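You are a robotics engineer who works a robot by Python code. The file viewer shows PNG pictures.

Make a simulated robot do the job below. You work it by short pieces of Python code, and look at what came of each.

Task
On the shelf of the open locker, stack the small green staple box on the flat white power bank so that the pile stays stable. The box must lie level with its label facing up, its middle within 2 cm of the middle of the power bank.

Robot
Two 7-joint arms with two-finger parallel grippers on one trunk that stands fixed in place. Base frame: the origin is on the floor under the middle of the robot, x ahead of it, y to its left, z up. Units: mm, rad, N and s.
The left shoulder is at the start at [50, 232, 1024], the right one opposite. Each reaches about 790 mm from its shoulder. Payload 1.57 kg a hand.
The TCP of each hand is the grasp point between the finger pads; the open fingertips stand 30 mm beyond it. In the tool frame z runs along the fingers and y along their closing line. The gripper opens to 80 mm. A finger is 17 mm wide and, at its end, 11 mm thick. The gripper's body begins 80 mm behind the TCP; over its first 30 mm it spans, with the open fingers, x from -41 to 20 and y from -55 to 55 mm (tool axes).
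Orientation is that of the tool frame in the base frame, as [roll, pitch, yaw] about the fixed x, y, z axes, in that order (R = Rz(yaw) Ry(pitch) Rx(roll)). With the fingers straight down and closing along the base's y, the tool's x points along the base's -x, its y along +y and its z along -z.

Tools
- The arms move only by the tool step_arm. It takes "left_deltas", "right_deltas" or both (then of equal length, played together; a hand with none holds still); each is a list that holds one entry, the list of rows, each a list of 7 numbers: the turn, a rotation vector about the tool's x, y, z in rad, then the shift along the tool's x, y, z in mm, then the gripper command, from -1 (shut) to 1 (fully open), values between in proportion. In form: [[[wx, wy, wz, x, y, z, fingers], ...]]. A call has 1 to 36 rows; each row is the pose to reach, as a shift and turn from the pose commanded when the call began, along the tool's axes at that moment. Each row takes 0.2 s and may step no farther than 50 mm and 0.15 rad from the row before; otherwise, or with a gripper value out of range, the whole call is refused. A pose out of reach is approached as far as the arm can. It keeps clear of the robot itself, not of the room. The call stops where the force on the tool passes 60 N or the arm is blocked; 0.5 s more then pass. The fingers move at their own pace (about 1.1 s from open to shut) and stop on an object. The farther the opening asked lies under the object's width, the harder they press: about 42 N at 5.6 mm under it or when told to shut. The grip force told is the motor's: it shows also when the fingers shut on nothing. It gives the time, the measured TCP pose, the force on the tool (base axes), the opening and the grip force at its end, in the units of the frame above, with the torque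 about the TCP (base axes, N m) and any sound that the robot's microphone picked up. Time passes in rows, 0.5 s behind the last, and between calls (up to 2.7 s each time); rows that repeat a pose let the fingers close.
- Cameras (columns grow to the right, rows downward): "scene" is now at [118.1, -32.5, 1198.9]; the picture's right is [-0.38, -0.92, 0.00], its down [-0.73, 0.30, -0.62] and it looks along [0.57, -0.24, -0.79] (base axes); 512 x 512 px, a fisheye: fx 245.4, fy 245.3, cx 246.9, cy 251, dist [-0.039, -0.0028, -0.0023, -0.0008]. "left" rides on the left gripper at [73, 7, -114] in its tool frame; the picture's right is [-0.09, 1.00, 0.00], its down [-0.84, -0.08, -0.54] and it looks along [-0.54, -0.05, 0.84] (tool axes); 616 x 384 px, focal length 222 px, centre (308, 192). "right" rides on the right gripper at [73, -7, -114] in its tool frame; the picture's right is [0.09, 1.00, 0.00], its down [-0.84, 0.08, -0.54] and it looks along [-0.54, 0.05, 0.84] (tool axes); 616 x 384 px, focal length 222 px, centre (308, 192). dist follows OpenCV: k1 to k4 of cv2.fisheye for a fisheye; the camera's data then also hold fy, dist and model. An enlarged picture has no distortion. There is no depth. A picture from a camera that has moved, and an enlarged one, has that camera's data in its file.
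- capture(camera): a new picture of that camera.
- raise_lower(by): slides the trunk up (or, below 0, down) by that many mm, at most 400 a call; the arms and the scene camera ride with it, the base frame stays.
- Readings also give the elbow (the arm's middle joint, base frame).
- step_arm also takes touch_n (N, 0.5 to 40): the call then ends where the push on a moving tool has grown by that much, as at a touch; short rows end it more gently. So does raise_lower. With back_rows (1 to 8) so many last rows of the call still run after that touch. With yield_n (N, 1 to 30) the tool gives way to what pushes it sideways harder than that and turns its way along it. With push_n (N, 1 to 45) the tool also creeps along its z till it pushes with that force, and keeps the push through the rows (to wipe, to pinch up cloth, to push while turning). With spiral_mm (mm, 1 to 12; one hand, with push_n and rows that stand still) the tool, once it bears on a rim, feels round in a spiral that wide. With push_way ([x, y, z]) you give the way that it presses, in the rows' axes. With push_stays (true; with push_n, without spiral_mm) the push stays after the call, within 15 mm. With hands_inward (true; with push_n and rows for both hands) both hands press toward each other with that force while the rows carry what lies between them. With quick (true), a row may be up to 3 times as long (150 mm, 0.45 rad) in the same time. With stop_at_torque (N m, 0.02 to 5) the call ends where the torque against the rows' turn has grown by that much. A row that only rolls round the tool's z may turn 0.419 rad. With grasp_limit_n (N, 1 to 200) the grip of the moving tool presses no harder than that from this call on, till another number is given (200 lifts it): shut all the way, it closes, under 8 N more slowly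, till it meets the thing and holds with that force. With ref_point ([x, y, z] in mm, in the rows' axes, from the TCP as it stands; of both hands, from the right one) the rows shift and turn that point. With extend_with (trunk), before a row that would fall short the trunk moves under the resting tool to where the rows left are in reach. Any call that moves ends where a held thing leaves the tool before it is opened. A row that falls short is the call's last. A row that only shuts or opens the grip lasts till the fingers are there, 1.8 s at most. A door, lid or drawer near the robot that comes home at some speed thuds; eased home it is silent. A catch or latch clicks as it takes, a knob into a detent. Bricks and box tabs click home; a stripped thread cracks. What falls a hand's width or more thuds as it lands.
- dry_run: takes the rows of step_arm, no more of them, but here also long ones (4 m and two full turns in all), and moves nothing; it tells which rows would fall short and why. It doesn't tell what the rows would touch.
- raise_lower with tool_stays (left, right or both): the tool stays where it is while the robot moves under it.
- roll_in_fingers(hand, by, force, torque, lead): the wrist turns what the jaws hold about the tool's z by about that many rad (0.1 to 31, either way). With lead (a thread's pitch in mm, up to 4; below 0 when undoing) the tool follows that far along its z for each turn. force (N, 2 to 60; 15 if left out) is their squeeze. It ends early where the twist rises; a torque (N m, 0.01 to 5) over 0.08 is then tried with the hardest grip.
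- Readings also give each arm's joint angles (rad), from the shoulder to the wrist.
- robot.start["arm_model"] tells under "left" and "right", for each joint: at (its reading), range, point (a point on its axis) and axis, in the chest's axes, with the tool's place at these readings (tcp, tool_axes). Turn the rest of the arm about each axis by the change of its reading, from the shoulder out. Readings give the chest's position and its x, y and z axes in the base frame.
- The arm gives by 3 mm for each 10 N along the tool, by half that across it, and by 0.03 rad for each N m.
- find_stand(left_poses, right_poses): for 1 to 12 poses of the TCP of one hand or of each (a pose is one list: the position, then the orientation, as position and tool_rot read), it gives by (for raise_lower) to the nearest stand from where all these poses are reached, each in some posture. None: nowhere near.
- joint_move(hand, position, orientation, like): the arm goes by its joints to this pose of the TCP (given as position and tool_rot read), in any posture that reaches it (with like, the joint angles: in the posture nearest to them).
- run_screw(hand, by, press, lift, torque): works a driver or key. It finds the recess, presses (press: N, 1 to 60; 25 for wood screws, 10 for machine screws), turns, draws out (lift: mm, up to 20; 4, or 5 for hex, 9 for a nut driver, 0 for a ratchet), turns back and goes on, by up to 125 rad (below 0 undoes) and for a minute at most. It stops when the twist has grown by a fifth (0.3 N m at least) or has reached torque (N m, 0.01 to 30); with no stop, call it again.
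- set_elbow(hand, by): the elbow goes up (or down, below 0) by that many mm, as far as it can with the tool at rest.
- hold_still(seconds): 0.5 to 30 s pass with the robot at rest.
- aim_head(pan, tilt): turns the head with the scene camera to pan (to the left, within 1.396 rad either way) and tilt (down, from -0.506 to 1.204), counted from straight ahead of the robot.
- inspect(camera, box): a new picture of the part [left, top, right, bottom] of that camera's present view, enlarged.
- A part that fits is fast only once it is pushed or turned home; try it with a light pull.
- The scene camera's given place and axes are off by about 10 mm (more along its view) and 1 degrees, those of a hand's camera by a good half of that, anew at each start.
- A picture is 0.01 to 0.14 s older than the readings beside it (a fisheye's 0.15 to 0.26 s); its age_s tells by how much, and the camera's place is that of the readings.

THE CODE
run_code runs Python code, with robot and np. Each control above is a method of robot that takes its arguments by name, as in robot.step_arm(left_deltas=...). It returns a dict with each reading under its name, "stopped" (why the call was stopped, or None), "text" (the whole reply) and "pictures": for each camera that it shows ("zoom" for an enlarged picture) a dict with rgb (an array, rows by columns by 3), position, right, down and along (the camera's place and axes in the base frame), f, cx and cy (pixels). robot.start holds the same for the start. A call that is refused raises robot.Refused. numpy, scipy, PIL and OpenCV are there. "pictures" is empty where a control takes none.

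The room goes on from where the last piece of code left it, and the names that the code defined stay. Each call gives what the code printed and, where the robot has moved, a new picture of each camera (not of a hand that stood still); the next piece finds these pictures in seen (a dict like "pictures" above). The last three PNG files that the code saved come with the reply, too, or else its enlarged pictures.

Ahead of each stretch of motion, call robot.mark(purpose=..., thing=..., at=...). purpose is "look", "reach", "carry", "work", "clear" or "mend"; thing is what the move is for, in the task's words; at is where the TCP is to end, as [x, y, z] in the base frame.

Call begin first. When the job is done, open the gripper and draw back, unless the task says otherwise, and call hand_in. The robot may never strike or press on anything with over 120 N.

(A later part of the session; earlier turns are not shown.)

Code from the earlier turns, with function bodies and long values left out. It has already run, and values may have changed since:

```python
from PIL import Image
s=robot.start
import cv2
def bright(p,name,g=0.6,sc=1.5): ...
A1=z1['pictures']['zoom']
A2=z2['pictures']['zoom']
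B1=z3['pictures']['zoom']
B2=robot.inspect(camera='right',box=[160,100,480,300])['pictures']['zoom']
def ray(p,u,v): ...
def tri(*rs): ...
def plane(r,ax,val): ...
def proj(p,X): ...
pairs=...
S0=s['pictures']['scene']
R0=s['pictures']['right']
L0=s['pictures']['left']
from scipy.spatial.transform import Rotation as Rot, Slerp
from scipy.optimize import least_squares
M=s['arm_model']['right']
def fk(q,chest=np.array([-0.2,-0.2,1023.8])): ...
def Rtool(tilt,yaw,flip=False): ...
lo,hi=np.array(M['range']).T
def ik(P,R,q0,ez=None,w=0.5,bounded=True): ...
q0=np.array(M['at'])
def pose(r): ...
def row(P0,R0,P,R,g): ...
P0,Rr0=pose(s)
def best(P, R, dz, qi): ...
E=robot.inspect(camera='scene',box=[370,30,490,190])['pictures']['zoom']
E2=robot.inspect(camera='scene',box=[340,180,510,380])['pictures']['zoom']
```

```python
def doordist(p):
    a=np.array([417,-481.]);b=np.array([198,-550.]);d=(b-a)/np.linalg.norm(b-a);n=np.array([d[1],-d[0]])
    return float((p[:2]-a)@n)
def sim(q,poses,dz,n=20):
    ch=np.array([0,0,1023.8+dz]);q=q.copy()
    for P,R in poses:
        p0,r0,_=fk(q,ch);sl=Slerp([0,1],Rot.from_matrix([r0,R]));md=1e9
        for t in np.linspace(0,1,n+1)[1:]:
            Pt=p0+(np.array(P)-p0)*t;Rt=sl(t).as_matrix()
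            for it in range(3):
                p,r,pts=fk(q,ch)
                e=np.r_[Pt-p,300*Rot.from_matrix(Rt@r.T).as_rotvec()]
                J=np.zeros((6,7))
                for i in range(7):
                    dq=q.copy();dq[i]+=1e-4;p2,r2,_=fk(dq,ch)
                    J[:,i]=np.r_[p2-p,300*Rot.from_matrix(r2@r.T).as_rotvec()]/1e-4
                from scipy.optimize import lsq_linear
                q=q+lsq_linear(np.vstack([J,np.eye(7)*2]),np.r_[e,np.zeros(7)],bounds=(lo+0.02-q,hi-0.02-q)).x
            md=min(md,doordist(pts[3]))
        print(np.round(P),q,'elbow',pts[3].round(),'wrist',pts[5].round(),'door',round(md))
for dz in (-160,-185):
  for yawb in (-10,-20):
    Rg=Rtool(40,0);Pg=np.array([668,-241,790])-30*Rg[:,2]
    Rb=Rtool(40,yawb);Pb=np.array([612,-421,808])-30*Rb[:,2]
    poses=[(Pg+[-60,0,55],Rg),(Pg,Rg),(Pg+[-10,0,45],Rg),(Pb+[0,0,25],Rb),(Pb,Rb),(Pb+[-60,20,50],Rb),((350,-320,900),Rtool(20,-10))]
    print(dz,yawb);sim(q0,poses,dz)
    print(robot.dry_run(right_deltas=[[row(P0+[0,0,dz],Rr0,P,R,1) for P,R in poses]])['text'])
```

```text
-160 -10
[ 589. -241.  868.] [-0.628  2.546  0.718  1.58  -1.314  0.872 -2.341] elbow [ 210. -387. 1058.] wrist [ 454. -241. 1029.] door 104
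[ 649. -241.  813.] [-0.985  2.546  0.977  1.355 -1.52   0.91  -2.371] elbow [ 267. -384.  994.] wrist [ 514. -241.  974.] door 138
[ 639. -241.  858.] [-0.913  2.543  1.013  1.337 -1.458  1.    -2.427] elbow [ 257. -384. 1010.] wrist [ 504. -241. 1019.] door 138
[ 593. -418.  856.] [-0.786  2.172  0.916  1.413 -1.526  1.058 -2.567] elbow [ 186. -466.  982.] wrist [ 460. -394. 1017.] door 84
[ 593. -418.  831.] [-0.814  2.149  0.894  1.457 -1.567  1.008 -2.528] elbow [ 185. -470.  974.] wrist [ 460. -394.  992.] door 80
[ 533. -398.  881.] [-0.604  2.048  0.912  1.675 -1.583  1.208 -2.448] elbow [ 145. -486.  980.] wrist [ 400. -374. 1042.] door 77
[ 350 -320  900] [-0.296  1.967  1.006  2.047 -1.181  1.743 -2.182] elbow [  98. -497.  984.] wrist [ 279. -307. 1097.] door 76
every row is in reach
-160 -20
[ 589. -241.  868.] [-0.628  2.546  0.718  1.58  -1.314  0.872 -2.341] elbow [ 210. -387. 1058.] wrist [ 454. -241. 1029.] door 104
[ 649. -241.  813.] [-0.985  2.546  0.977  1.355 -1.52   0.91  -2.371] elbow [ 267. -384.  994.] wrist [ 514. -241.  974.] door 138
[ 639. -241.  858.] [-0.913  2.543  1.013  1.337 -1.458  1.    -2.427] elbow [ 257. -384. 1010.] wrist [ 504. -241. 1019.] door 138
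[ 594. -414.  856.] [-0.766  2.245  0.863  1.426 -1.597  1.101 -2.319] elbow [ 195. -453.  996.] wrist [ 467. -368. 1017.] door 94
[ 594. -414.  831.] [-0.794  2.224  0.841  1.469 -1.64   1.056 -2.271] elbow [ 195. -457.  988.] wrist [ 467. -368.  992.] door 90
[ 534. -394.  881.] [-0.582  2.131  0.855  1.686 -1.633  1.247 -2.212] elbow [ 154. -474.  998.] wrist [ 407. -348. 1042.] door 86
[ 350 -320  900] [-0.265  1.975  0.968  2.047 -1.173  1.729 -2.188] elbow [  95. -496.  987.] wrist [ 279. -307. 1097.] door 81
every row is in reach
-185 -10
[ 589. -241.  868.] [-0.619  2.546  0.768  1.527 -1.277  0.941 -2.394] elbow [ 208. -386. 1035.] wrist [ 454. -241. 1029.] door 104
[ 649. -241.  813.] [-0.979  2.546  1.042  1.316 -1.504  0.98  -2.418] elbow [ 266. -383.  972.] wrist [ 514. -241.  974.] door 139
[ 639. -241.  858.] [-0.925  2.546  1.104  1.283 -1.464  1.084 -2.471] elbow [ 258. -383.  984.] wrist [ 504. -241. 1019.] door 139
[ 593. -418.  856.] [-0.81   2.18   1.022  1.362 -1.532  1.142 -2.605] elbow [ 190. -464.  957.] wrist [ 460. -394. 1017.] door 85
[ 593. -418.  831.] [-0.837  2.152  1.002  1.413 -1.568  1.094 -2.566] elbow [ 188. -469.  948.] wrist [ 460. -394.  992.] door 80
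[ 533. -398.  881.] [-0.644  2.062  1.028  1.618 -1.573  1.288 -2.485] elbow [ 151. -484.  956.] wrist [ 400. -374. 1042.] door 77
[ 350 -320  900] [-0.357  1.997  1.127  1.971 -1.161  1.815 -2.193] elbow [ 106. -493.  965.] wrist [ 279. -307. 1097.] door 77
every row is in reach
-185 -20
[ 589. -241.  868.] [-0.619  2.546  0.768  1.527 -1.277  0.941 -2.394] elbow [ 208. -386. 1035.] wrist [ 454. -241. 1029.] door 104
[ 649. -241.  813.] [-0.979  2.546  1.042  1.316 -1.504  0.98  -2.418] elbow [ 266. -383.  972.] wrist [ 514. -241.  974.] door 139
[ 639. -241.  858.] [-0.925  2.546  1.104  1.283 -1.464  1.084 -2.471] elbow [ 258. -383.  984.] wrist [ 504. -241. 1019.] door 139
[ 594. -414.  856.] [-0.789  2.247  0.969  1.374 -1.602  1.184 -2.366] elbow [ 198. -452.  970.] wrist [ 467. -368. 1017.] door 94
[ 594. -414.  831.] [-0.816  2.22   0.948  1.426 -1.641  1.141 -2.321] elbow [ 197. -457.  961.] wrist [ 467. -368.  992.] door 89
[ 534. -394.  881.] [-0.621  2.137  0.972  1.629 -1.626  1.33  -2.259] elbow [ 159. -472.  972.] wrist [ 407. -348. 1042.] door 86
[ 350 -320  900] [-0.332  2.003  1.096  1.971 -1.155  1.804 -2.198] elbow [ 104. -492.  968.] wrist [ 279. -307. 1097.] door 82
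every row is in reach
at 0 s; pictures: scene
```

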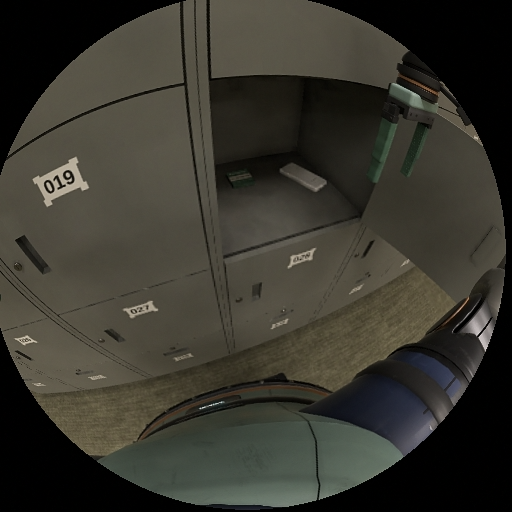

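```python
robot.mark(purpose='reach',thing='green staple box',at=[306,-347,886])
r1=robot.raise_lower(by=-160)
print(r1['text'])
```

```text
clock: 2.5
left_position: [301.4, 303.5, 876.5]
left_tool_rot: [-3.141, 0.001, 3.141]
left_contact_force: [0.1, 0.1, -0.1]
left_wrist_torque: [0.02, -0.02, 0.0]
left_gripper_width: 80.1
left_gripper_force: 0.2
left_joint angles: [2.372, 1.199, -1.662, 2.021, -0.986, 2.012, -2.197]
left_elbow: [139.1, 499.1, 953.1]
right_position: [305.4, -347.7, 885.9]
right_tool_rot: [-3.142, 0.0, 3.139]
right_contact_force: [1.5, 0.2, 0.7]
right_wrist_torque: [0.01, 0.03, 0.0]
right_gripper_width: 79.9
right_gripper_force: 0.1
right_joint angles: [-0.002, 2.08, 0.52, 1.925, -0.895, 1.81, -2.564]
right_elbow: [66.9, -485.1, 1017.6]
trunk travel left (down, up): [-32.0, 410.0]
chest position: [0.7, -0.4, 864.8]
chest axes: [[1.0, 0.0, 0.0], [0.0, 1.0, 0.0], [0.0, 0.0, 1.0]]
head pan, tilt: [-0.394, 0.904]
at 3 s; pictures: scene, right, left
```

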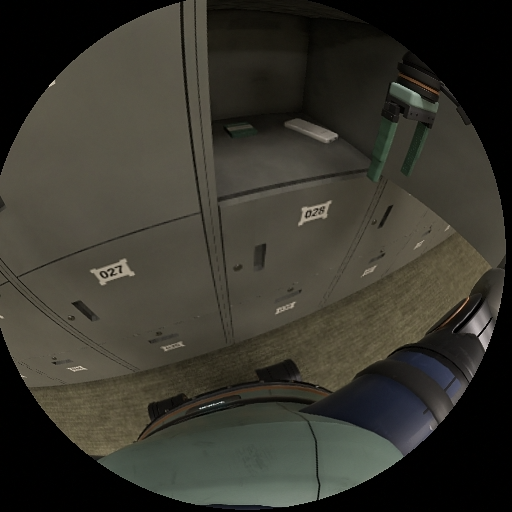

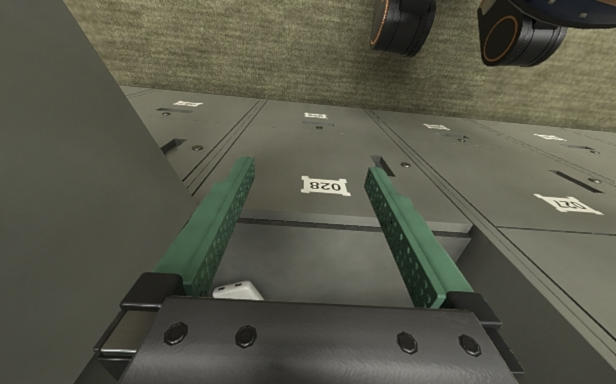

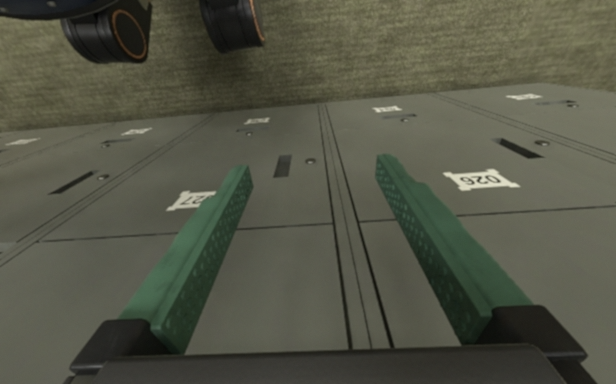

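```python
S1=seen['scene'];R1=seen['right']
A3=robot.inspect(camera='scene',box=[215,70,345,200])['pictures']['zoom']
A4=robot.inspect(camera='scene',box=[190,5,400,230])['pictures']['zoom']
B3=robot.inspect(camera='right',box=[170,120,490,320])['pictures']['zoom']
bright(A3,'a.png',sc=2);bright(A4,'b.png',sc=2);bright(B3,'c.png',sc=2)
```

```text
at 3 s; pictures: a.png, b.png, c.png
```

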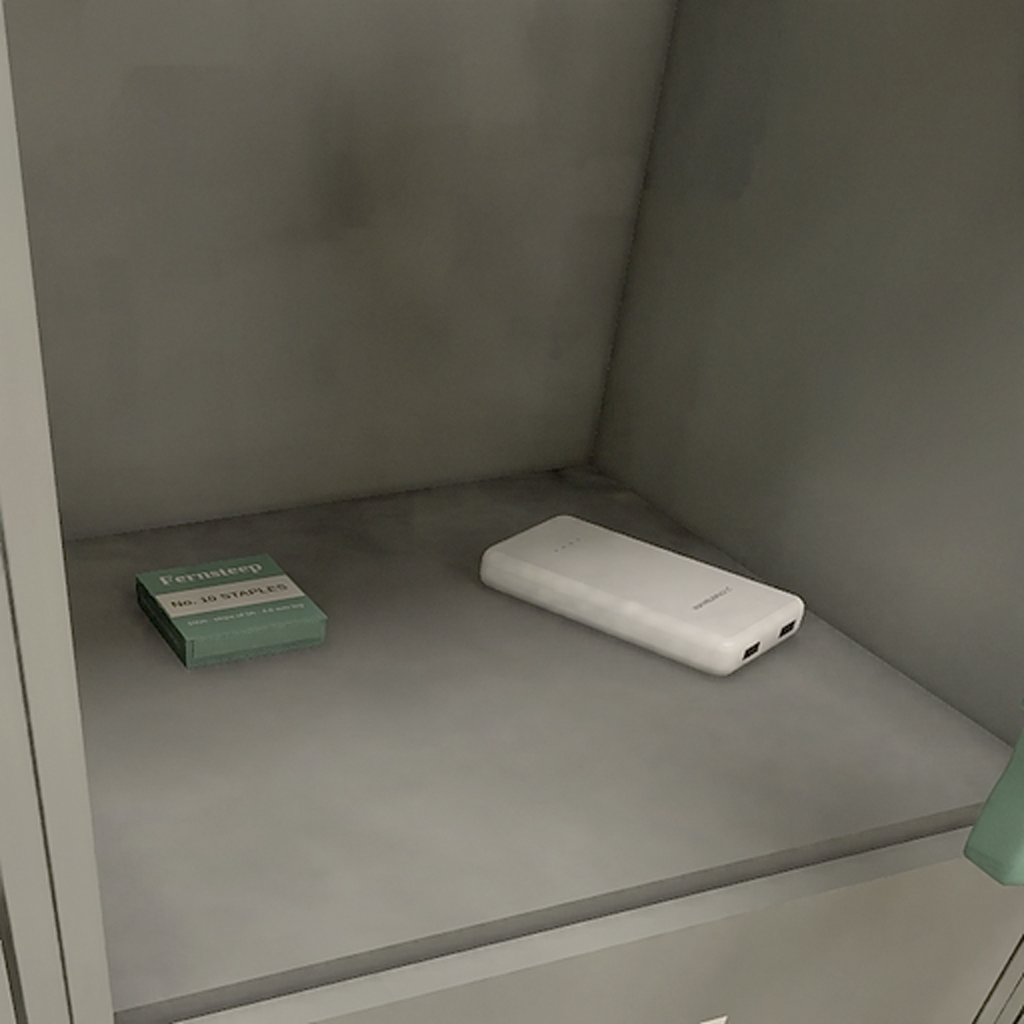

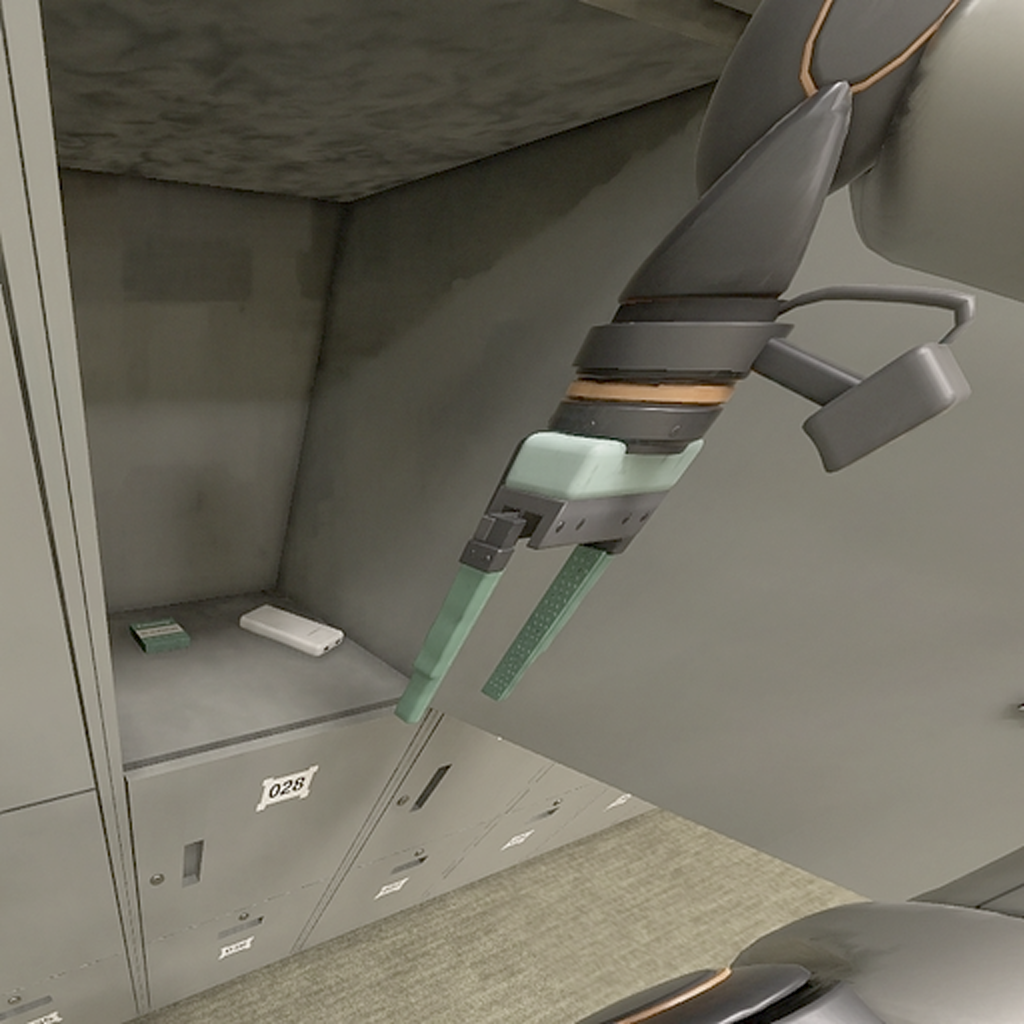

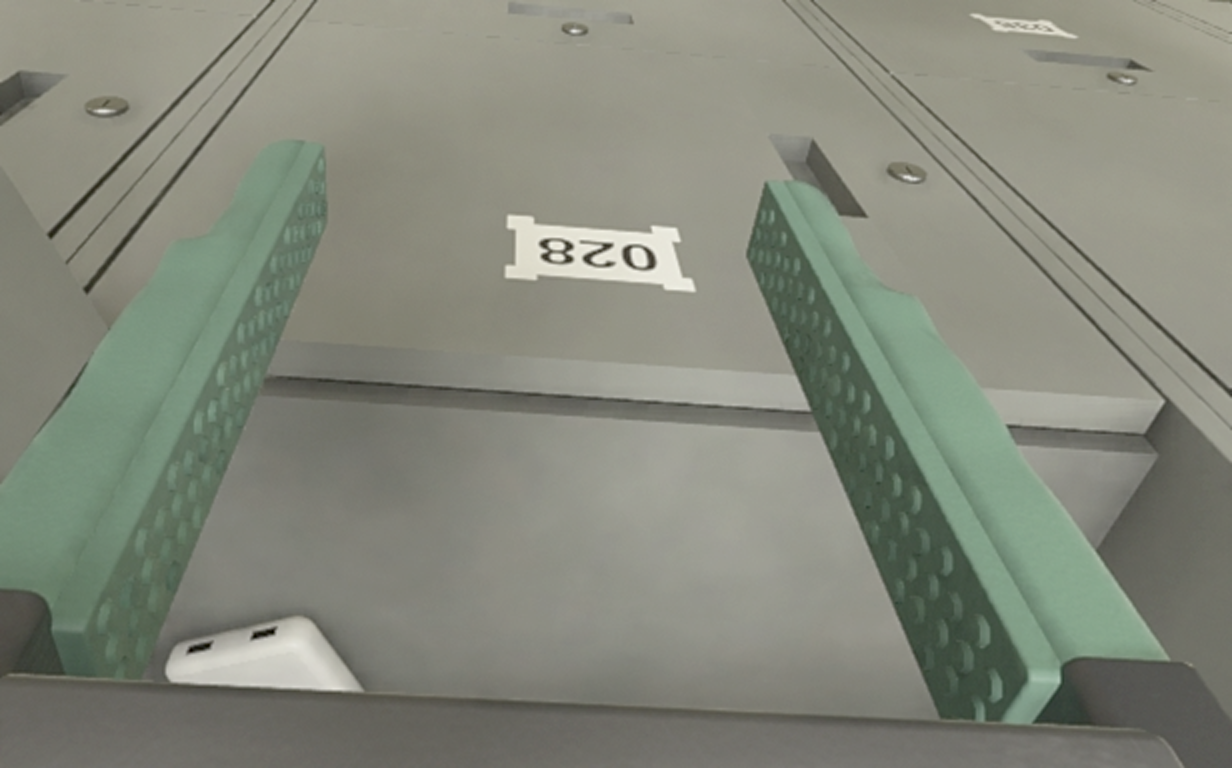

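```python
obs=[]
def add(cam,p,d,sc=2):
    for k,uv in d.items():obs.append((cam,p,k,np.array(uv,float)/sc))
add('s',A2,{k:v[0] for k,v in pairs.items()});add('r',B1,{k:v[1] for k,v in pairs.items()})
add('s',A3,{'box far left':(137,574),'box far right':(268,555),'box near right':(327,618),'box near left':(186,641),'box near left bot':(188,668),'box near right bot':(325,645),'corner':(590,464),'port1':(751,650),'port2':(787,629),'led1':(556,550),'led4':(578,540),'text':(712,598)})
add('s',A1,{'028':(401,980),'lock2':(580,973),'dtl':(176,997)})
add('r',B2,{'028':(617,191),'lock2':(242,97),'lock':(860,152),'lock3':(605,55),'dtl':(1013,277),'sfl':(1006,318)})
add('s',A4,{'028':(287,788),'lock':(157,879),'lock2':(402,801),'lock3':(244,916),'dtl':(129,781)})
add('r',B3,{'028':(597,254),'lock':(907,172),'lock2':(107,106),'lock3':(575,29),'port1':(263,633),'port2':(200,648),'dtl':(1162,401),'sfl':(1157,453)})
add('s',S0,{'lock':(478,599)})
def corr(p,c):
    Rc=np.array([p['right'],p['down'],p['along']]).T
    q=dict(p);q['position']=p['position']+Rc@c[3:6];R2=Rc@Rot.from_rotvec(c[:3]).as_matrix()
    q['right'],q['down'],q['along']=R2.T;return q
P1,Rr1=pose(r1)
known={}
# finger tip inner corners
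known['f1']=P1+Rr1@[8.5,-40,30];known['f2']=P1+Rr1@[8.5,40,30];known['f3']=P1+Rr1@[-8.5,-40,30];known['f4']=P1+Rr1@[-8.5,40,30]
for k in known:print(k,2*proj(B3,known[k]),2*proj(A4,known[k]))
def BA(extra=None,verbose=True):
    names=sorted({o[2] for o in obs})
    X0=[tri(*[ray(o[1],*o[3]) for o in obs if o[2]==n])[0] for n in names]
    def f(x):
        c={'s':x[:6],'r':x[6:12]};X=dict(zip(names,x[12:].reshape(-1,3)));e=[]
        for cam,p,k,uv in obs:
            o,d=ray(corr(p,c[cam]),*uv);v=X[k]-o;L=np.linalg.norm(v)
            e+=list(np.cross(v,d)/np.hypot(0.5,0.002*L))
        e+=list(x[:3]/0.012)+list(x[3:6]/7)+list(x[6:9]/0.007)+list(x[9:12]/4)
        zs=[X[k][2] for k in('box far left','box far right','box near left','box near right')];e+=list((zs-np.mean(zs))/0.5)
        zs=[X[k][2] for k in('box near left bot','box near right bot','corner','sfl')];e+=list((zs-np.mean(zs))/0.7)
        xs=[X[k][0] for k in('lock','lock2','lock3')];e.append((X['lock'][2]-X['lock2'][2])/1)
        if extra:e+=extra(c,X)
        return np.array(e)
    r=least_squares(f,np.r_[np.zeros(12),np.ravel(X0)],x_scale='jac')
    x=r.x;X=dict(zip(names,x[12:].reshape(-1,3)));sd=np.sqrt(np.diag(np.linalg.inv(r.jac.T@r.jac)))
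    if verbose:
        print('cost',r.cost,x[:6],x[6:12])
        for i,n in enumerate(names):print(n,X[n].round(1),sd[12+3*i:15+3*i].round(1))
    return {'s':x[:6],'r':x[6:12]},X
C,X=BA()
```

```text
f1 [308.87  125.551] [482.595 703.508]
f2 [743.172 163.394] [407.275 725.109]
f3 [313.116 208.131] [466.133 693.326]
f4 [723.533 241.967] [392.118 713.675]
cost 14.494318089196916 [ 0.004  0.002 -0.018 -3.395  4.075  6.299] [ 0.012 -0.001  0.004 -0.994  0.717 -2.521]
028 [ 413.8 -309.9  689.6] [4.1 3.9 4.1]
box far left [ 716.4 -207.4  783.1] [5.  4.8 3.9]
box far right [ 716.  -273.   783.2] [5.  4.8 3.9]
box near left [ 646.1 -207.1  783. ] [4.6 4.5 3.9]
box near left bot [ 647.9 -207.7  770.7] [4.7 4.5 3.9]
box near right [ 645.8 -273.4  783. ] [4.6 4.5 3.9]
box near right bot [ 647.4 -273.1  770.7] [4.7 4.5 3.9]
corner [ 796.7 -503.   770.8] [6.  5.4 3.9]
dtl [ 415.8 -105.4  763.4] [4.1 4.  3.8]
led1 [ 663.9 -400.   787.7] [5.2 4.7 4.2]
led4 [ 671.  -416.5  787.4] [5.3 4.8 4.3]
lock [ 413.4 -132.4  579.6] [4.3 4.  4.3]
lock2 [ 412.1 -560.3  579.5] [4.6 4.5 4.3]
lock3 [ 411.1 -305.1  366.1] [4.7 4.2 6.1]
port1 [ 558.4 -438.9  779.5] [4.7 4.3 4. ]
port2 [ 570.6 -466.6  779.7] [4.8 4.4 4. ]
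sfl [ 435.2 -103.5  770.6] [4.1 4.3 3.9]
text [ 593.5 -439.6  788.1] [4.9 4.6 4.2]
at 3 s; pictures: none, as the robot has not moved
```

```python
def extra(c,X):
    e=[]
    p=corr(B3,c['r']);ob={'f1':(322,143),'f2':(767,180),'f3':(326,218),'f4':(748,253)}
    e+=list(np.mean([2*proj(p,known[k])-ob[k] for k in ob],0)/[1.5,4])
    p=corr(A4,c['s']);ob={'f1':(498,701),'f3':(482,691)}
    e+=list(np.mean([2*proj(p,known[k])-ob[k] for k in ob],0)/2.5)
    return e
C,X=BA(extra)
for k in known:print(k,2*proj(corr(B3,C['r']),known[k]),2*proj(corr(A4,C['s']),known[k]))
print('ceiling',plane(ray(corr(A4,C['s']),350/2,203/2),0,X['corner'][0]))
for uv in [(445,713),(660,808),(870,900)]:print(plane(ray(corr(A4,C['s']),uv[0]/2,uv[1]/2),2,X['dtl'][2]+3))
```

```text
cost 15.715835790330518 [ 0.004  0.003 -0.018 -2.851  4.997 10.336] [ 0.011 -0.     0.004 -3.493 -0.608  0.595]
028 [ 415.4 -312.   685.6] [1.8 1.2 2.3]
box far left [ 718.2 -209.2  779.5] [3.2 2.7 2.2]
box far right [ 717.9 -274.9  779.5] [3.1 2.7 2.2]
box near left [ 647.9 -208.9  779.4] [2.7 2.4 2.2]
box near left bot [ 649.5 -209.5  767.1] [2.8 2.4 2.3]
box near right [ 647.5 -275.2  779.4] [2.7 2.3 2.2]
box near right bot [ 649.1 -275.   767.1] [2.8 2.4 2.3]
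corner [ 798.7 -505.2  767.2] [4.3 3.5 2.4]
dtl [ 417.2 -107.   759.8] [2.1 1.8 2.1]
led1 [ 665.7 -402.1  784. ] [3.4 2.6 2.8]
led4 [ 672.9 -418.6  783.7] [3.6 2.7 2.9]
lock [ 414.8 -134.1  575.8] [2.4 1.8 2.7]
lock2 [ 413.5 -562.5  575.7] [2.4 2.3 2.8]
lock3 [ 412.6 -307.   362.3] [2.8 2.  5.2]
port1 [ 560.3 -441.2  775.7] [2.6 1.9 2.3]
port2 [ 572.4 -468.9  776. ] [2.8 2.1 2.4]
sfl [ 436.5 -105.2  767. ] [2.3 2.1 2.4]
text [ 595.3 -441.8  784.4] [3.  2.4 2.7]
f1 [327.367 139.113] [496.739 700.677]
f2 [762.273 175.266] [419.779 720.76 ]
f3 [330.669 221.598] [479.614 690.226]
f4 [742.026 253.903] [404.003 709.039]
ceiling [ 798.664 -507.097 1128.774]
[ 393.724 -497.866  762.772]
[ 195.549 -568.293  762.772]
[  67.024 -615.146  762.772]
at 3 s; pictures: none, as the robot has not moved
```

```python
def ease(n):
    t=np.linspace(0,1,n+1)[1:];return (1-np.cos(np.pi*t))/2
def line(Pa,Ra,Pb,Rb,n,g):
    sl=Slerp([0,1],Rot.from_matrix([Ra,Rb]))
    return [row(Pa,Ra,Pa+(np.array(Pb)-Pa)*t,sl(t).as_matrix(),g) for t in ease(n)]
Rg=Rtool(42,0);Pg=np.array([682,-242,775])-30*Rg[:,2]
Ppre=Pg+[-42,0,45]
print(Pg,Ppre)
d=robot.dry_run(right_deltas=[line(P1,Rr1,Ppre,Rg,15,1)+[row(P1,Rr1,Pg+[4,0,0],Rg,1)]]);print(d['text'])
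if 'every row' in d['text']:
    robot.mark(purpose='reach',thing='green staple box',at=[float(v) for v in Ppre.round()])
    r2=robot.step_arm(right_deltas=[line(P1,Rr1,Ppre,Rg,15,1)]);print(r2['text'])
```

```text
[ 661.926 -242.     797.294] [ 619.926 -242.     842.294]
every row is in reach
clock: 6.0
left_position: [300.3, 303.8, 875.1]
left_tool_rot: [-3.141, 0.001, 3.141]
left_contact_force: [-0.3, -0.5, -0.5]
left_wrist_torque: [-0.02, 0.01, -0.01]
left_gripper_width: 80.1
left_gripper_force: 0.1
left_joint angles: [2.37, 1.201, -1.663, 2.023, -0.988, 2.011, -2.197]
left_elbow: [137.8, 500.6, 952.1]
right_position: [619.2, -241.0, 841.8]
right_tool_rot: [-3.138, 0.735, -3.139]
right_contact_force: [0.3, 0.1, 0.6]
right_wrist_torque: [0.03, -0.02, 0.0]
right_gripper_width: 79.9
right_gripper_force: 0.1
right_joint angles: [-0.803, 2.52, 0.841, 1.51, -1.485, 0.866, -2.297]
right_elbow: [236.1, -389.1, 1026.1]
right joints allow a turn about the tool's z of: [5.236, -0.698]
trunk travel left (down, up): [-32.0, 410.0]
chest position: [0.7, -0.4, 864.8]
chest axes: [[1.0, 0.0, 0.0], [0.0, 1.0, 0.0], [0.0, 0.0, 1.0]]
head pan, tilt: [-0.394, 0.904]
at 6 s; pictures: scene, right
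```

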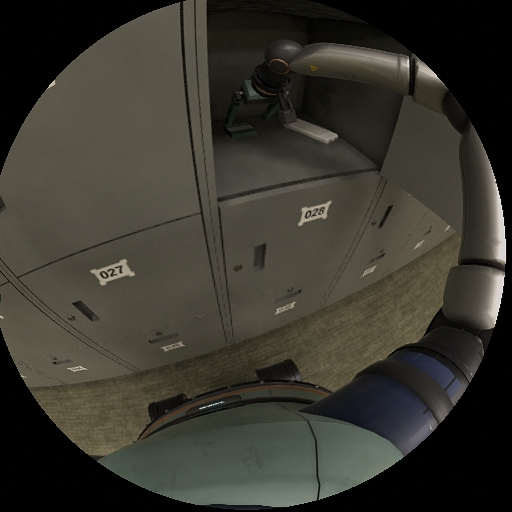

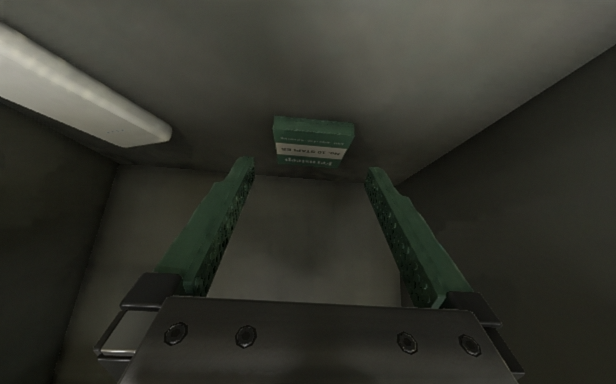

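```python
R2=seen['right'];S2=seen['scene'];P2,Rr2=pose(r2)
B4=robot.inspect(camera='right',box=[230,100,390,200])['pictures']['zoom']
A5=robot.inspect(camera='scene',box=[210,75,295,160])['pictures']['zoom']
B5=robot.inspect(camera='right',box=[0,10,280,185])['pictures']['zoom']
bright(B4,'a.png',sc=2);bright(A5,'b.png',sc=2);bright(B5,'c.png',sc=2)
```

```text
at 6 s; pictures: a.png, b.png, c.png
```

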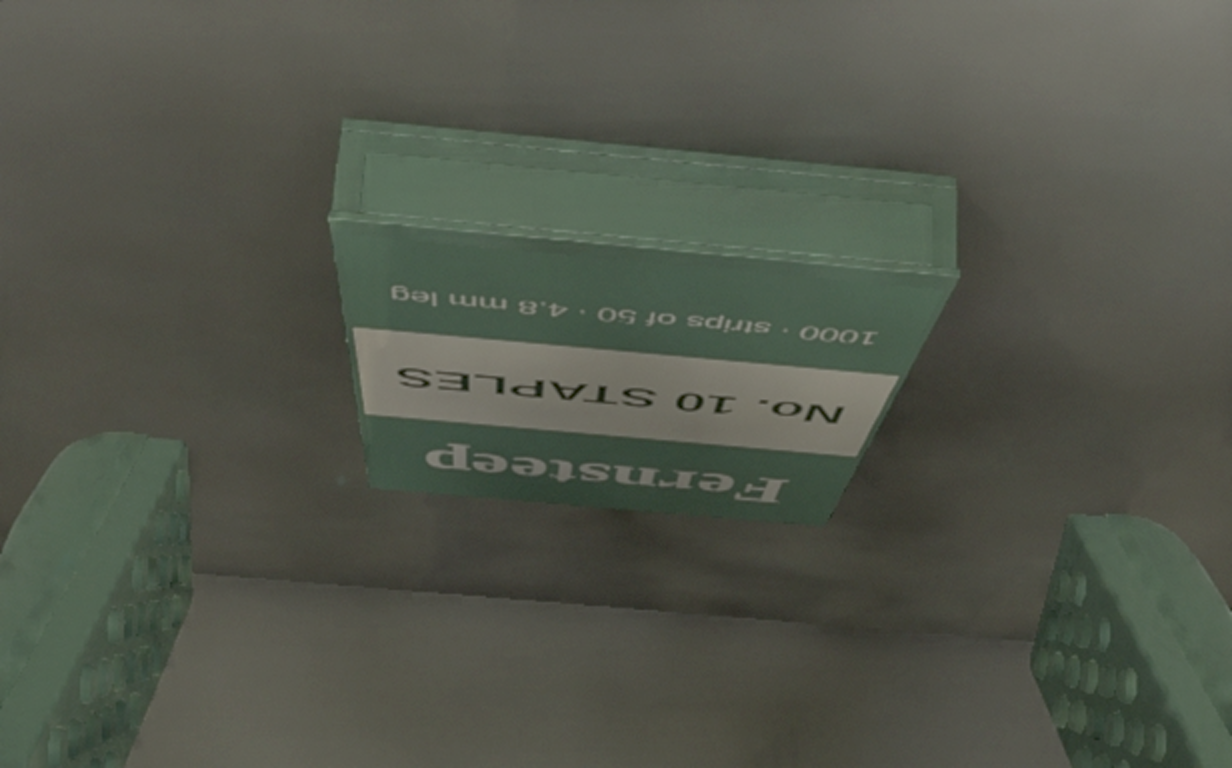

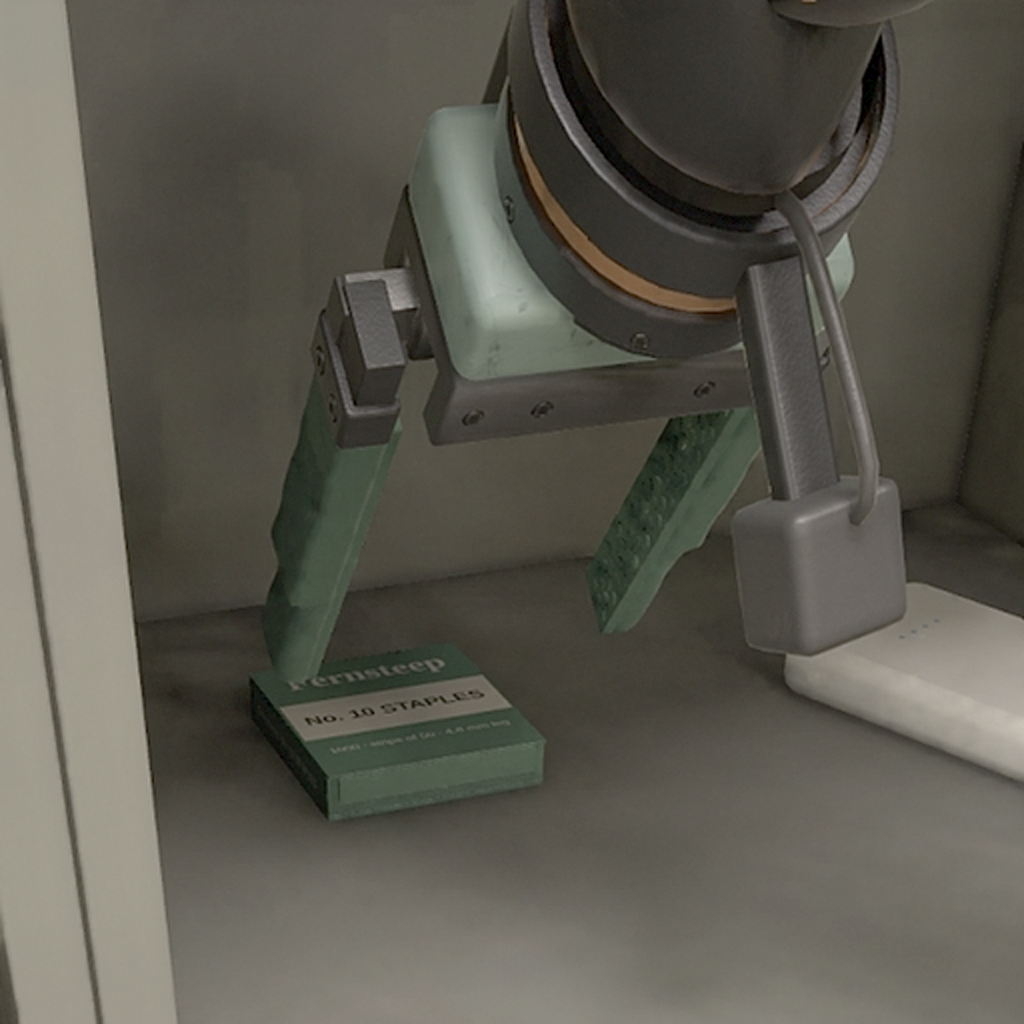

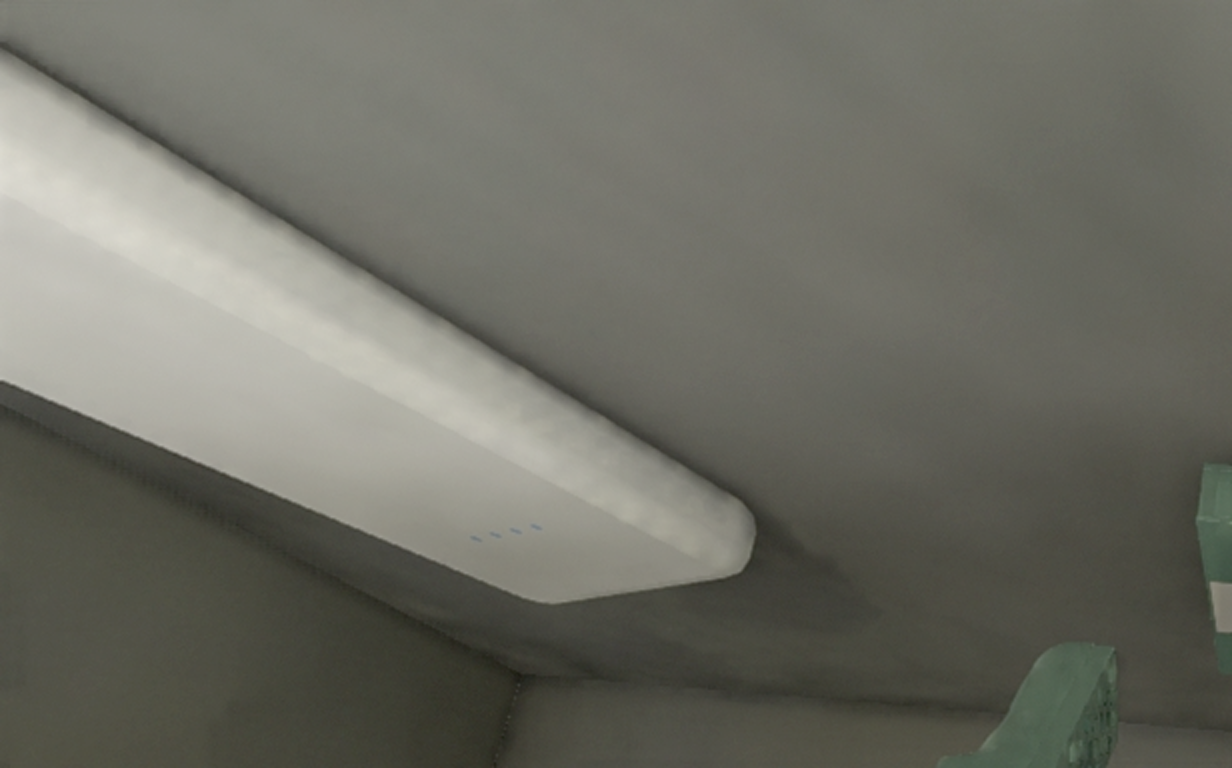

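```python
add('r',B4,{'box far left':(829,524),'box far right':(369,487),'box near right':(329,217),'box near left':(960,275),'box near left bot':(957,178),'box near right bot':(343,119)})
add('r',B5,{'led1':(536,527),'led4':(476,539),'corner':(521,675)})
add('s',A5,{'box far left':(250,677),'box far right':(454,644),'box near right':(545,739),'box near left':(327,778),'box near left bot':(330,821),'box near right bot':(542,783),'led1':(903,636),'led4':(936,621),'corner':(957,501)})
def extra2(c,X):
    e=extra(c,X)
    p=corr(A5,c['s'])
    e+=list(np.mean([2*proj(p,P2+Rr2@k)-o for k,o in (([8.5,-40,30],(603,634)),([-8.5,-40,30],(586,573)))],0)/3)
    return e
C,X=BA(extra2)
def ortho(p,cam,z,xr,yr,res=4):
    p=corr(p,C[cam]);xs=np.arange(xr[1],xr[0],-1/res);ys=np.arange(yr[1],yr[0],-1/res)
    G=np.stack([*np.meshgrid(xs,ys,indexing='ij'),np.full((len(xs),len(ys)),z)],-1)-p['position']
    zz=G@p['along'];u=p['cx']+p['f']*(G@p['right'])/zz-0.5;v=p['cy']+p['f']*(G@p['down'])/zz-0.5
    a=cv2.remap((255*(p['rgb']/255.)**0.6).astype(np.uint8),u.astype(np.float32),v.astype(np.float32),cv2.INTER_CUBIC)
    for x in range(xr[0],xr[1],20):
        for y in range(yr[0],yr[1],20):cv2.circle(a,(int((yr[1]-y)*res),int((xr[1]-x)*res)),2,(255,0,0),-1)
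    return a
zt=np.mean([X[k][2] for k in('led1','led4','text')])
Image.fromarray(np.hstack([ortho(B1,'r',zt,(540,720),(-500,-360)),ortho(A2,'s',zt,(540,720),(-500,-360))])).save('a.png')
for uv in [(186,440),(1069,515),(192,594),(1030,660)]:
    o,d=ray(corr(B4,C['r']),uv[0]/2,uv[1]/2);print(plane((Rr2.T@(o-P2),Rr2.T@d),2,30))
```

```text
cost 22.870879060103633 [ 0.008  0.003 -0.014 -5.539  5.782  8.122] [ 0.007  0.002  0.006 -3.808 -1.314 -0.269]
028 [ 416.4 -311.   685.8] [1.5 0.8 2. ]
box far left [ 719.1 -208.1  782.4] [2.1 0.6 1. ]
box far right [ 719.1 -274.7  782.4] [2.2 0.7 1. ]
box near left [ 648.5 -207.8  782.1] [1.7 0.6 1. ]
box near left bot [ 649.7 -208.1  769.7] [1.8 0.6 1.1]
box near right [ 648.  -274.6  782.1] [1.7 0.6 1. ]
box near right bot [ 649.4 -274.5  769.6] [1.9 0.6 1.1]
corner [ 798.3 -505.1  770. ] [2.6 1.8 1.2]
dtl [ 418.7 -105.2  760.5] [1.5 1.1 1.6]
led1 [ 664.9 -401.4  786.5] [2.2 1.4 1.4]
led4 [ 672.  -417.8  786.4] [2.2 1.5 1.4]
lock [ 416.5 -132.2  576.5] [1.8 1.2 2.4]
lock2 [ 413.8 -561.2  576.4] [1.8 1.9 2.5]
lock3 [ 414.3 -305.   363.1] [2.4 1.5 4.9]
port1 [ 560.3 -440.8  777.2] [2.2 1.1 1.8]
port2 [ 572.2 -468.4  777.6] [2.3 1.3 1.9]
sfl [ 436.6 -105.   769.6] [1.6 1.7 1.3]
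text [ 594.7 -440.9  786.8] [2.5 1.6 2.1]
[  7.529 -42.282  30.   ]
[ 6.931 39.625 30.   ]
[ -8.468 -42.382  30.   ]
[-8.954 39.507 30.   ]
at 6 s; pictures: a.png
```

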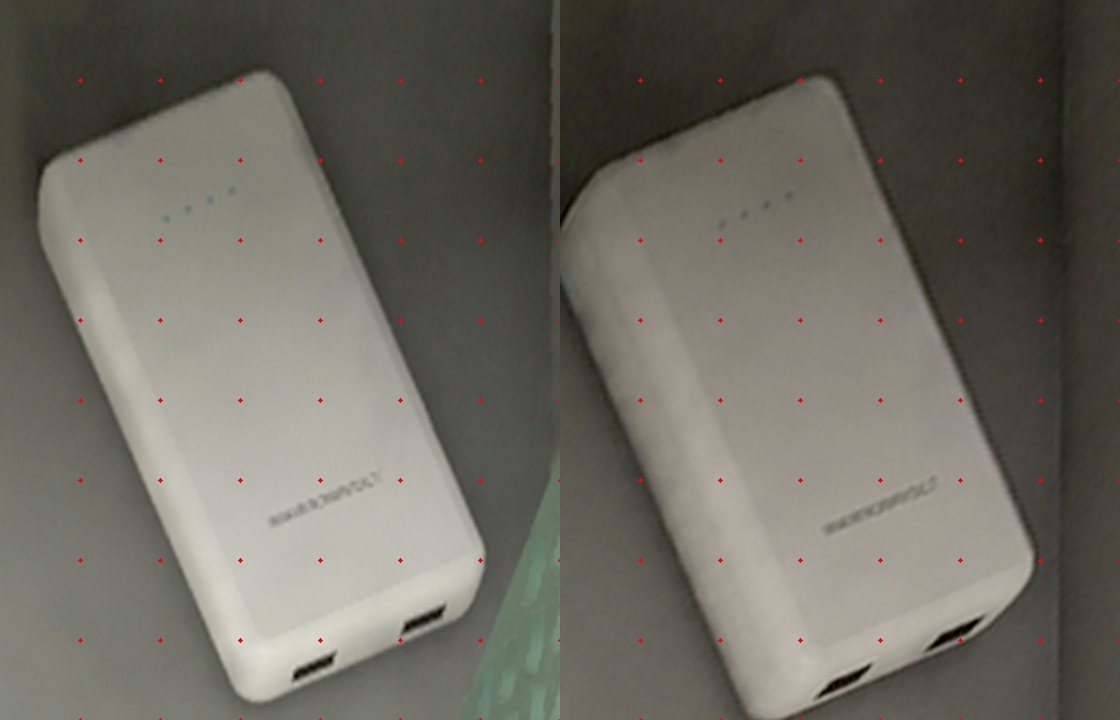

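```python
Pg=np.array([686,-240.6,776.9])-30*Rg[:,2]
rows=line(P2,Rr2,Pg,Rg,8,1)
d=robot.dry_run(right_deltas=[rows]);print(Pg,d['text'])
if 'every row' in d['text']:
    robot.mark(purpose='reach',thing='green staple box',at=[float(v) for v in Pg.round()])
    r3=robot.step_arm(right_deltas=[rows],touch_n=4);print(r3['text'])
    B6=robot.inspect(camera='right',box=[220,125,400,237])['pictures']['zoom']
    A6=robot.inspect(camera='scene',box=[210,75,295,160])['pictures']['zoom']
    bright(B6,'a.png',sc=2);bright(A6,'b.png',sc=2)
```

```text
[ 665.926 -240.6    799.194] every row is in reach
clock: 9.1
left_position: [300.4, 303.8, 874.9]
left_tool_rot: [-3.141, 0.001, 3.141]
left_contact_force: [0.2, 0.0, -0.5]
left_wrist_torque: [-0.02, 0.02, -0.01]
left_gripper_width: 80.1
left_gripper_force: 0.0
left_joint angles: [2.372, 1.199, -1.662, 2.021, -0.986, 2.014, -2.197]
left_elbow: [140.2, 496.8, 952.6]
right_position: [666.8, -240.0, 799.8]
right_tool_rot: [-3.138, 0.735, -3.139]
right_contact_force: [0.1, -0.9, 0.2]
right_wrist_torque: [0.01, 0.02, -0.01]
right_gripper_width: 79.9
right_gripper_force: 0.0
right_joint angles: [-1.052, 2.56, 1.004, 1.307, -1.587, 0.866, -2.358]
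right_elbow: [274.6, -379.3, 977.7]
right joints allow a turn about the tool's z of: [5.236, -0.524]
trunk travel left (down, up): [-32.0, 410.0]
chest position: [0.7, -0.7, 863.2]
chest axes: [[1.0, 0.0, -0.0001], [0.0, 1.0, 0.0], [0.0001, 0.0, 1.0]]
head pan, tilt: [-0.394, 0.904]
at 9 s; pictures: scene, right, a.png, b.png
```

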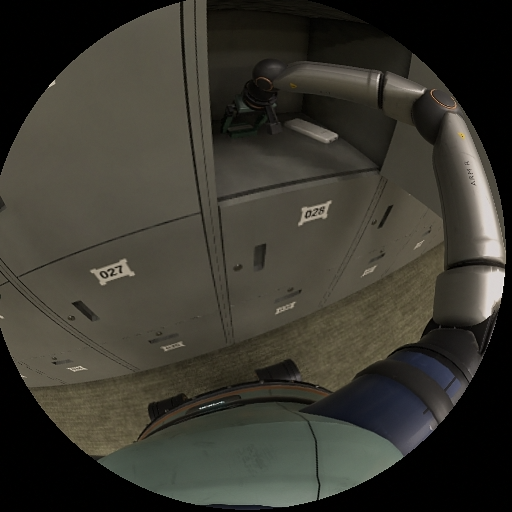

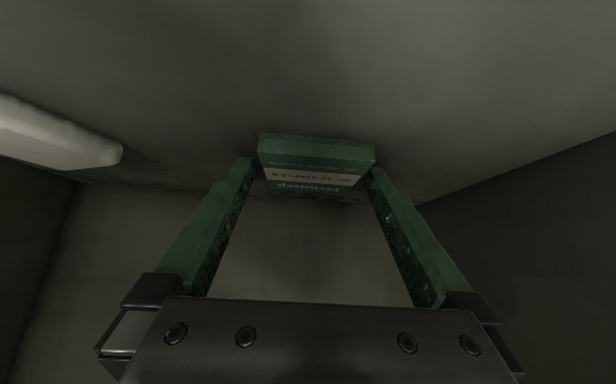

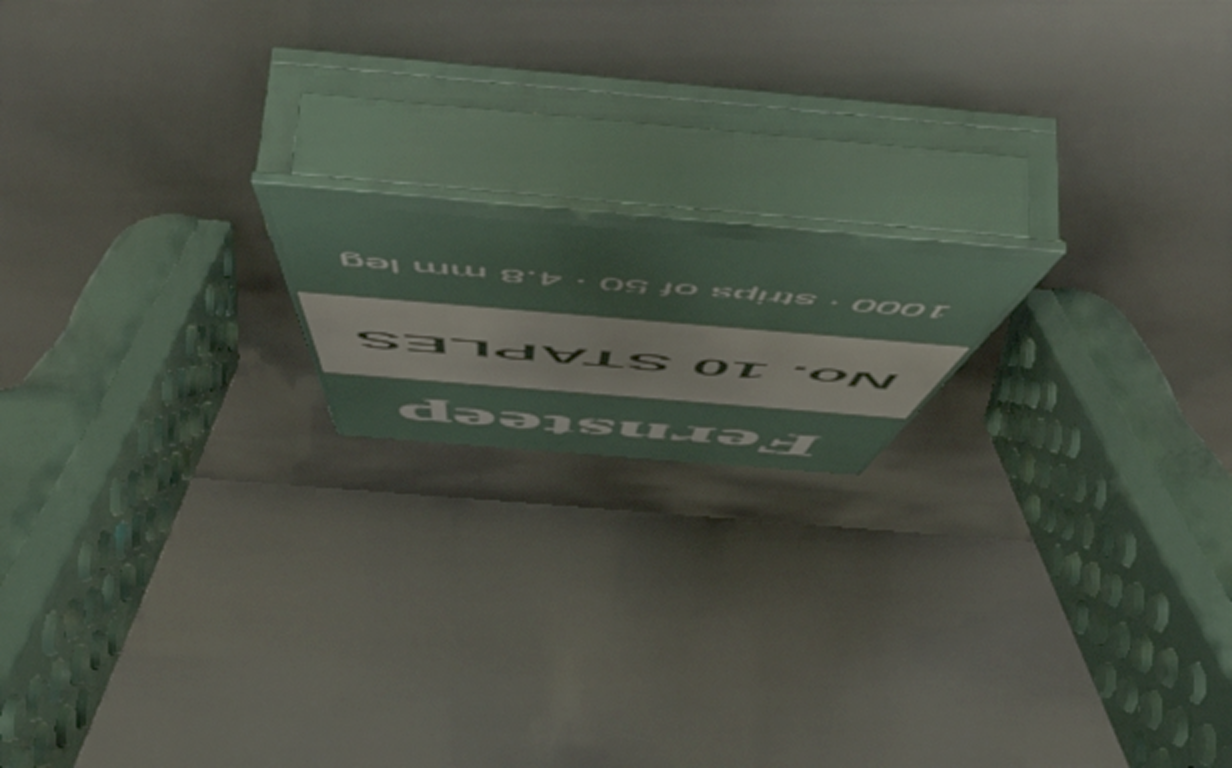

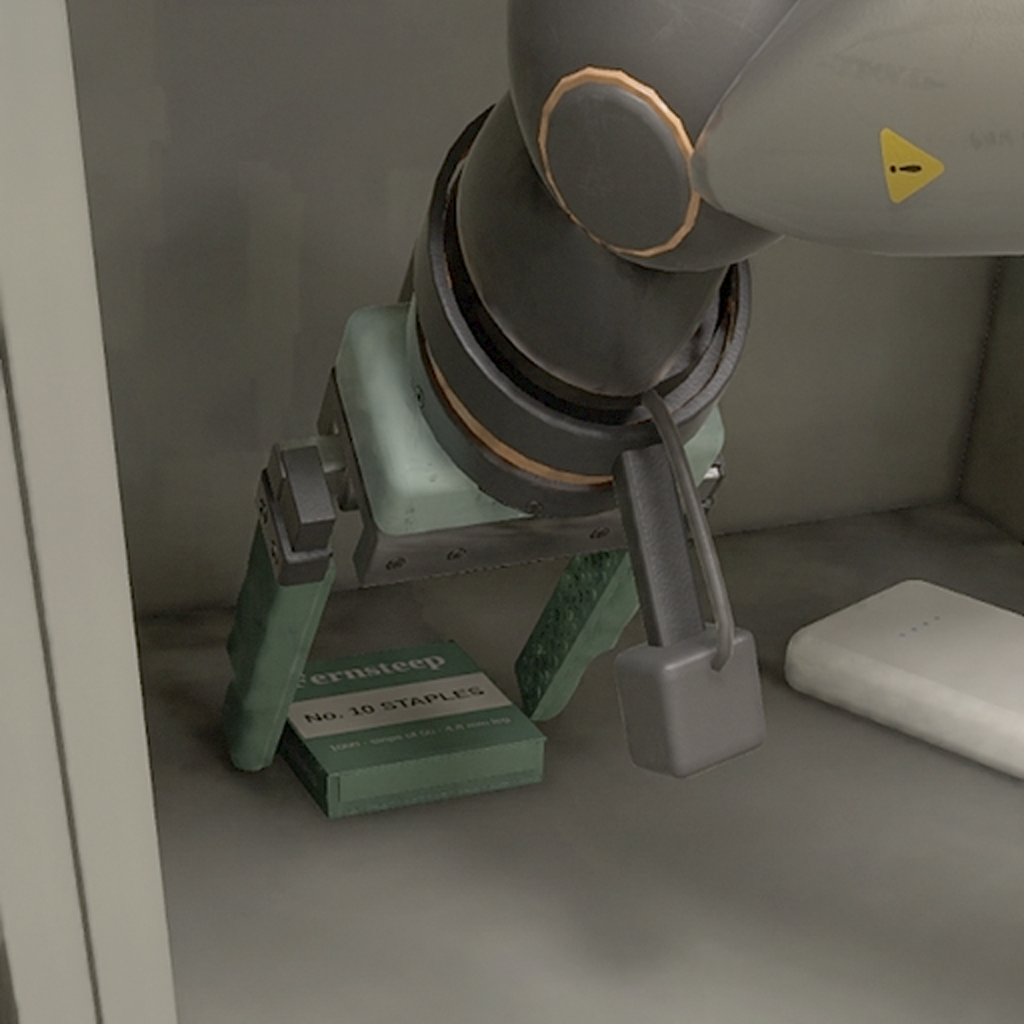

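```python
P3,Rr3=pose(r3)
add('r',B6,{'box far left':(860,474),'box far right':(338,433),'box near right':(252,179),'box near left':(1066,250),'box near left bot':(1055,119),'box near right bot':(273,47)})
C,X=BA(extra2)
tipz=(P3+Rr3@[8.5,0,30])[2];zs=X['box near left bot'][2];print('lowest tip',tipz,'shelf',zs)
if tipz-zs<4.5:
    robot.mark(purpose='reach',thing='green staple box',at=[float(v) for v in P3.round()])
    r4=robot.step_arm(right_deltas=[[[0,0,0,0,0,0,-1]]],grasp_limit_n=16);print(r4['text'])
```

```text
cost 27.186050765297257 [ 0.006  0.003 -0.013 -5.915  5.393  7.5  ] [ 0.008  0.005  0.008 -4.299 -0.996 -0.696]
028 [ 416.  -310.4  686.1] [1.5 0.8 2. ]
box far left [ 718.6 -207.6  782.6] [1.9 0.5 0.9]
box far right [ 718.4 -273.9  782.5] [2.1 0.6 0.9]
box near left [ 648.  -207.3  782.3] [1.5 0.5 0.9]
box near left bot [ 649.1 -207.6  769.9] [1.6 0.5 1. ]
box near right [ 647.6 -274.   782.2] [1.6 0.5 0.9]
box near right bot [ 649.  -273.9  769.6] [1.8 0.5 1.1]
corner [ 797.1 -504.   770.1] [2.6 1.7 1.1]
dtl [ 418.3 -104.6  761.1] [1.5 1.  1.6]
led1 [ 664.  -400.6  786.8] [2.1 1.4 1.4]
led4 [ 671.1 -417.   786.7] [2.1 1.5 1.4]
lock [ 415.8 -131.3  577.4] [1.7 1.1 2.4]
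lock2 [ 412.8 -559.8  577.3] [1.7 1.8 2.4]
lock3 [ 413.  -303.6  364.7] [2.3 1.4 4.8]
port1 [ 559.8 -440.3  777.2] [2.1 1.1 1.8]
port2 [ 571.7 -467.9  777.6] [2.3 1.3 1.9]
sfl [ 436.7 -103.9  769.6] [1.5 1.6 1.2]
text [ 594.  -440.1  786.9] [2.5 1.5 2.1]
lowest tip 771.8452301987749 shelf 769.8810593906168
clock: 10.3
left_position: [300.3, 303.7, 875.1]
left_tool_rot: [-3.141, 0.001, 3.141]
left_contact_force: [-0.9, 0.2, -0.2]
left_mean force: [-0.01, -0.06, 0.21]
left_wrist_torque: [0.0, 0.05, -0.03]
left_gripper_width: 80.1
left_gripper_force: 0.1
left_joint angles: [2.372, 1.199, -1.662, 2.021, -0.986, 2.014, -2.197]
left_elbow: [140.2, 496.8, 952.6]
right_position: [667.1, -240.2, 800.3]
right_tool_rot: [-3.141, 0.731, -3.139]
right_contact_force: [0.5, 0.4, -0.1]
right_mean force: [-0.08, -0.11, 0.07]
right_wrist_torque: [0.05, 0.01, 0.0]
right_gripper_width: 65.3
right_gripper_force: 14.8
right_joint angles: [-1.054, 2.562, 1.005, 1.299, -1.574, 0.869, -2.368]
right_elbow: [279.0, -380.4, 979.0]
right joints allow a turn about the tool's z of: [5.236, -0.524]
trunk travel left (down, up): [-32.0, 410.0]
chest position: [0.6, -0.7, 863.3]
chest axes: [[1.0, 0.0, 0.0], [0.0, 1.0, 0.0], [0.0, 0.0, 1.0]]
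head pan, tilt: [-0.394, 0.904]
at 10 s; pictures: scene, right
```

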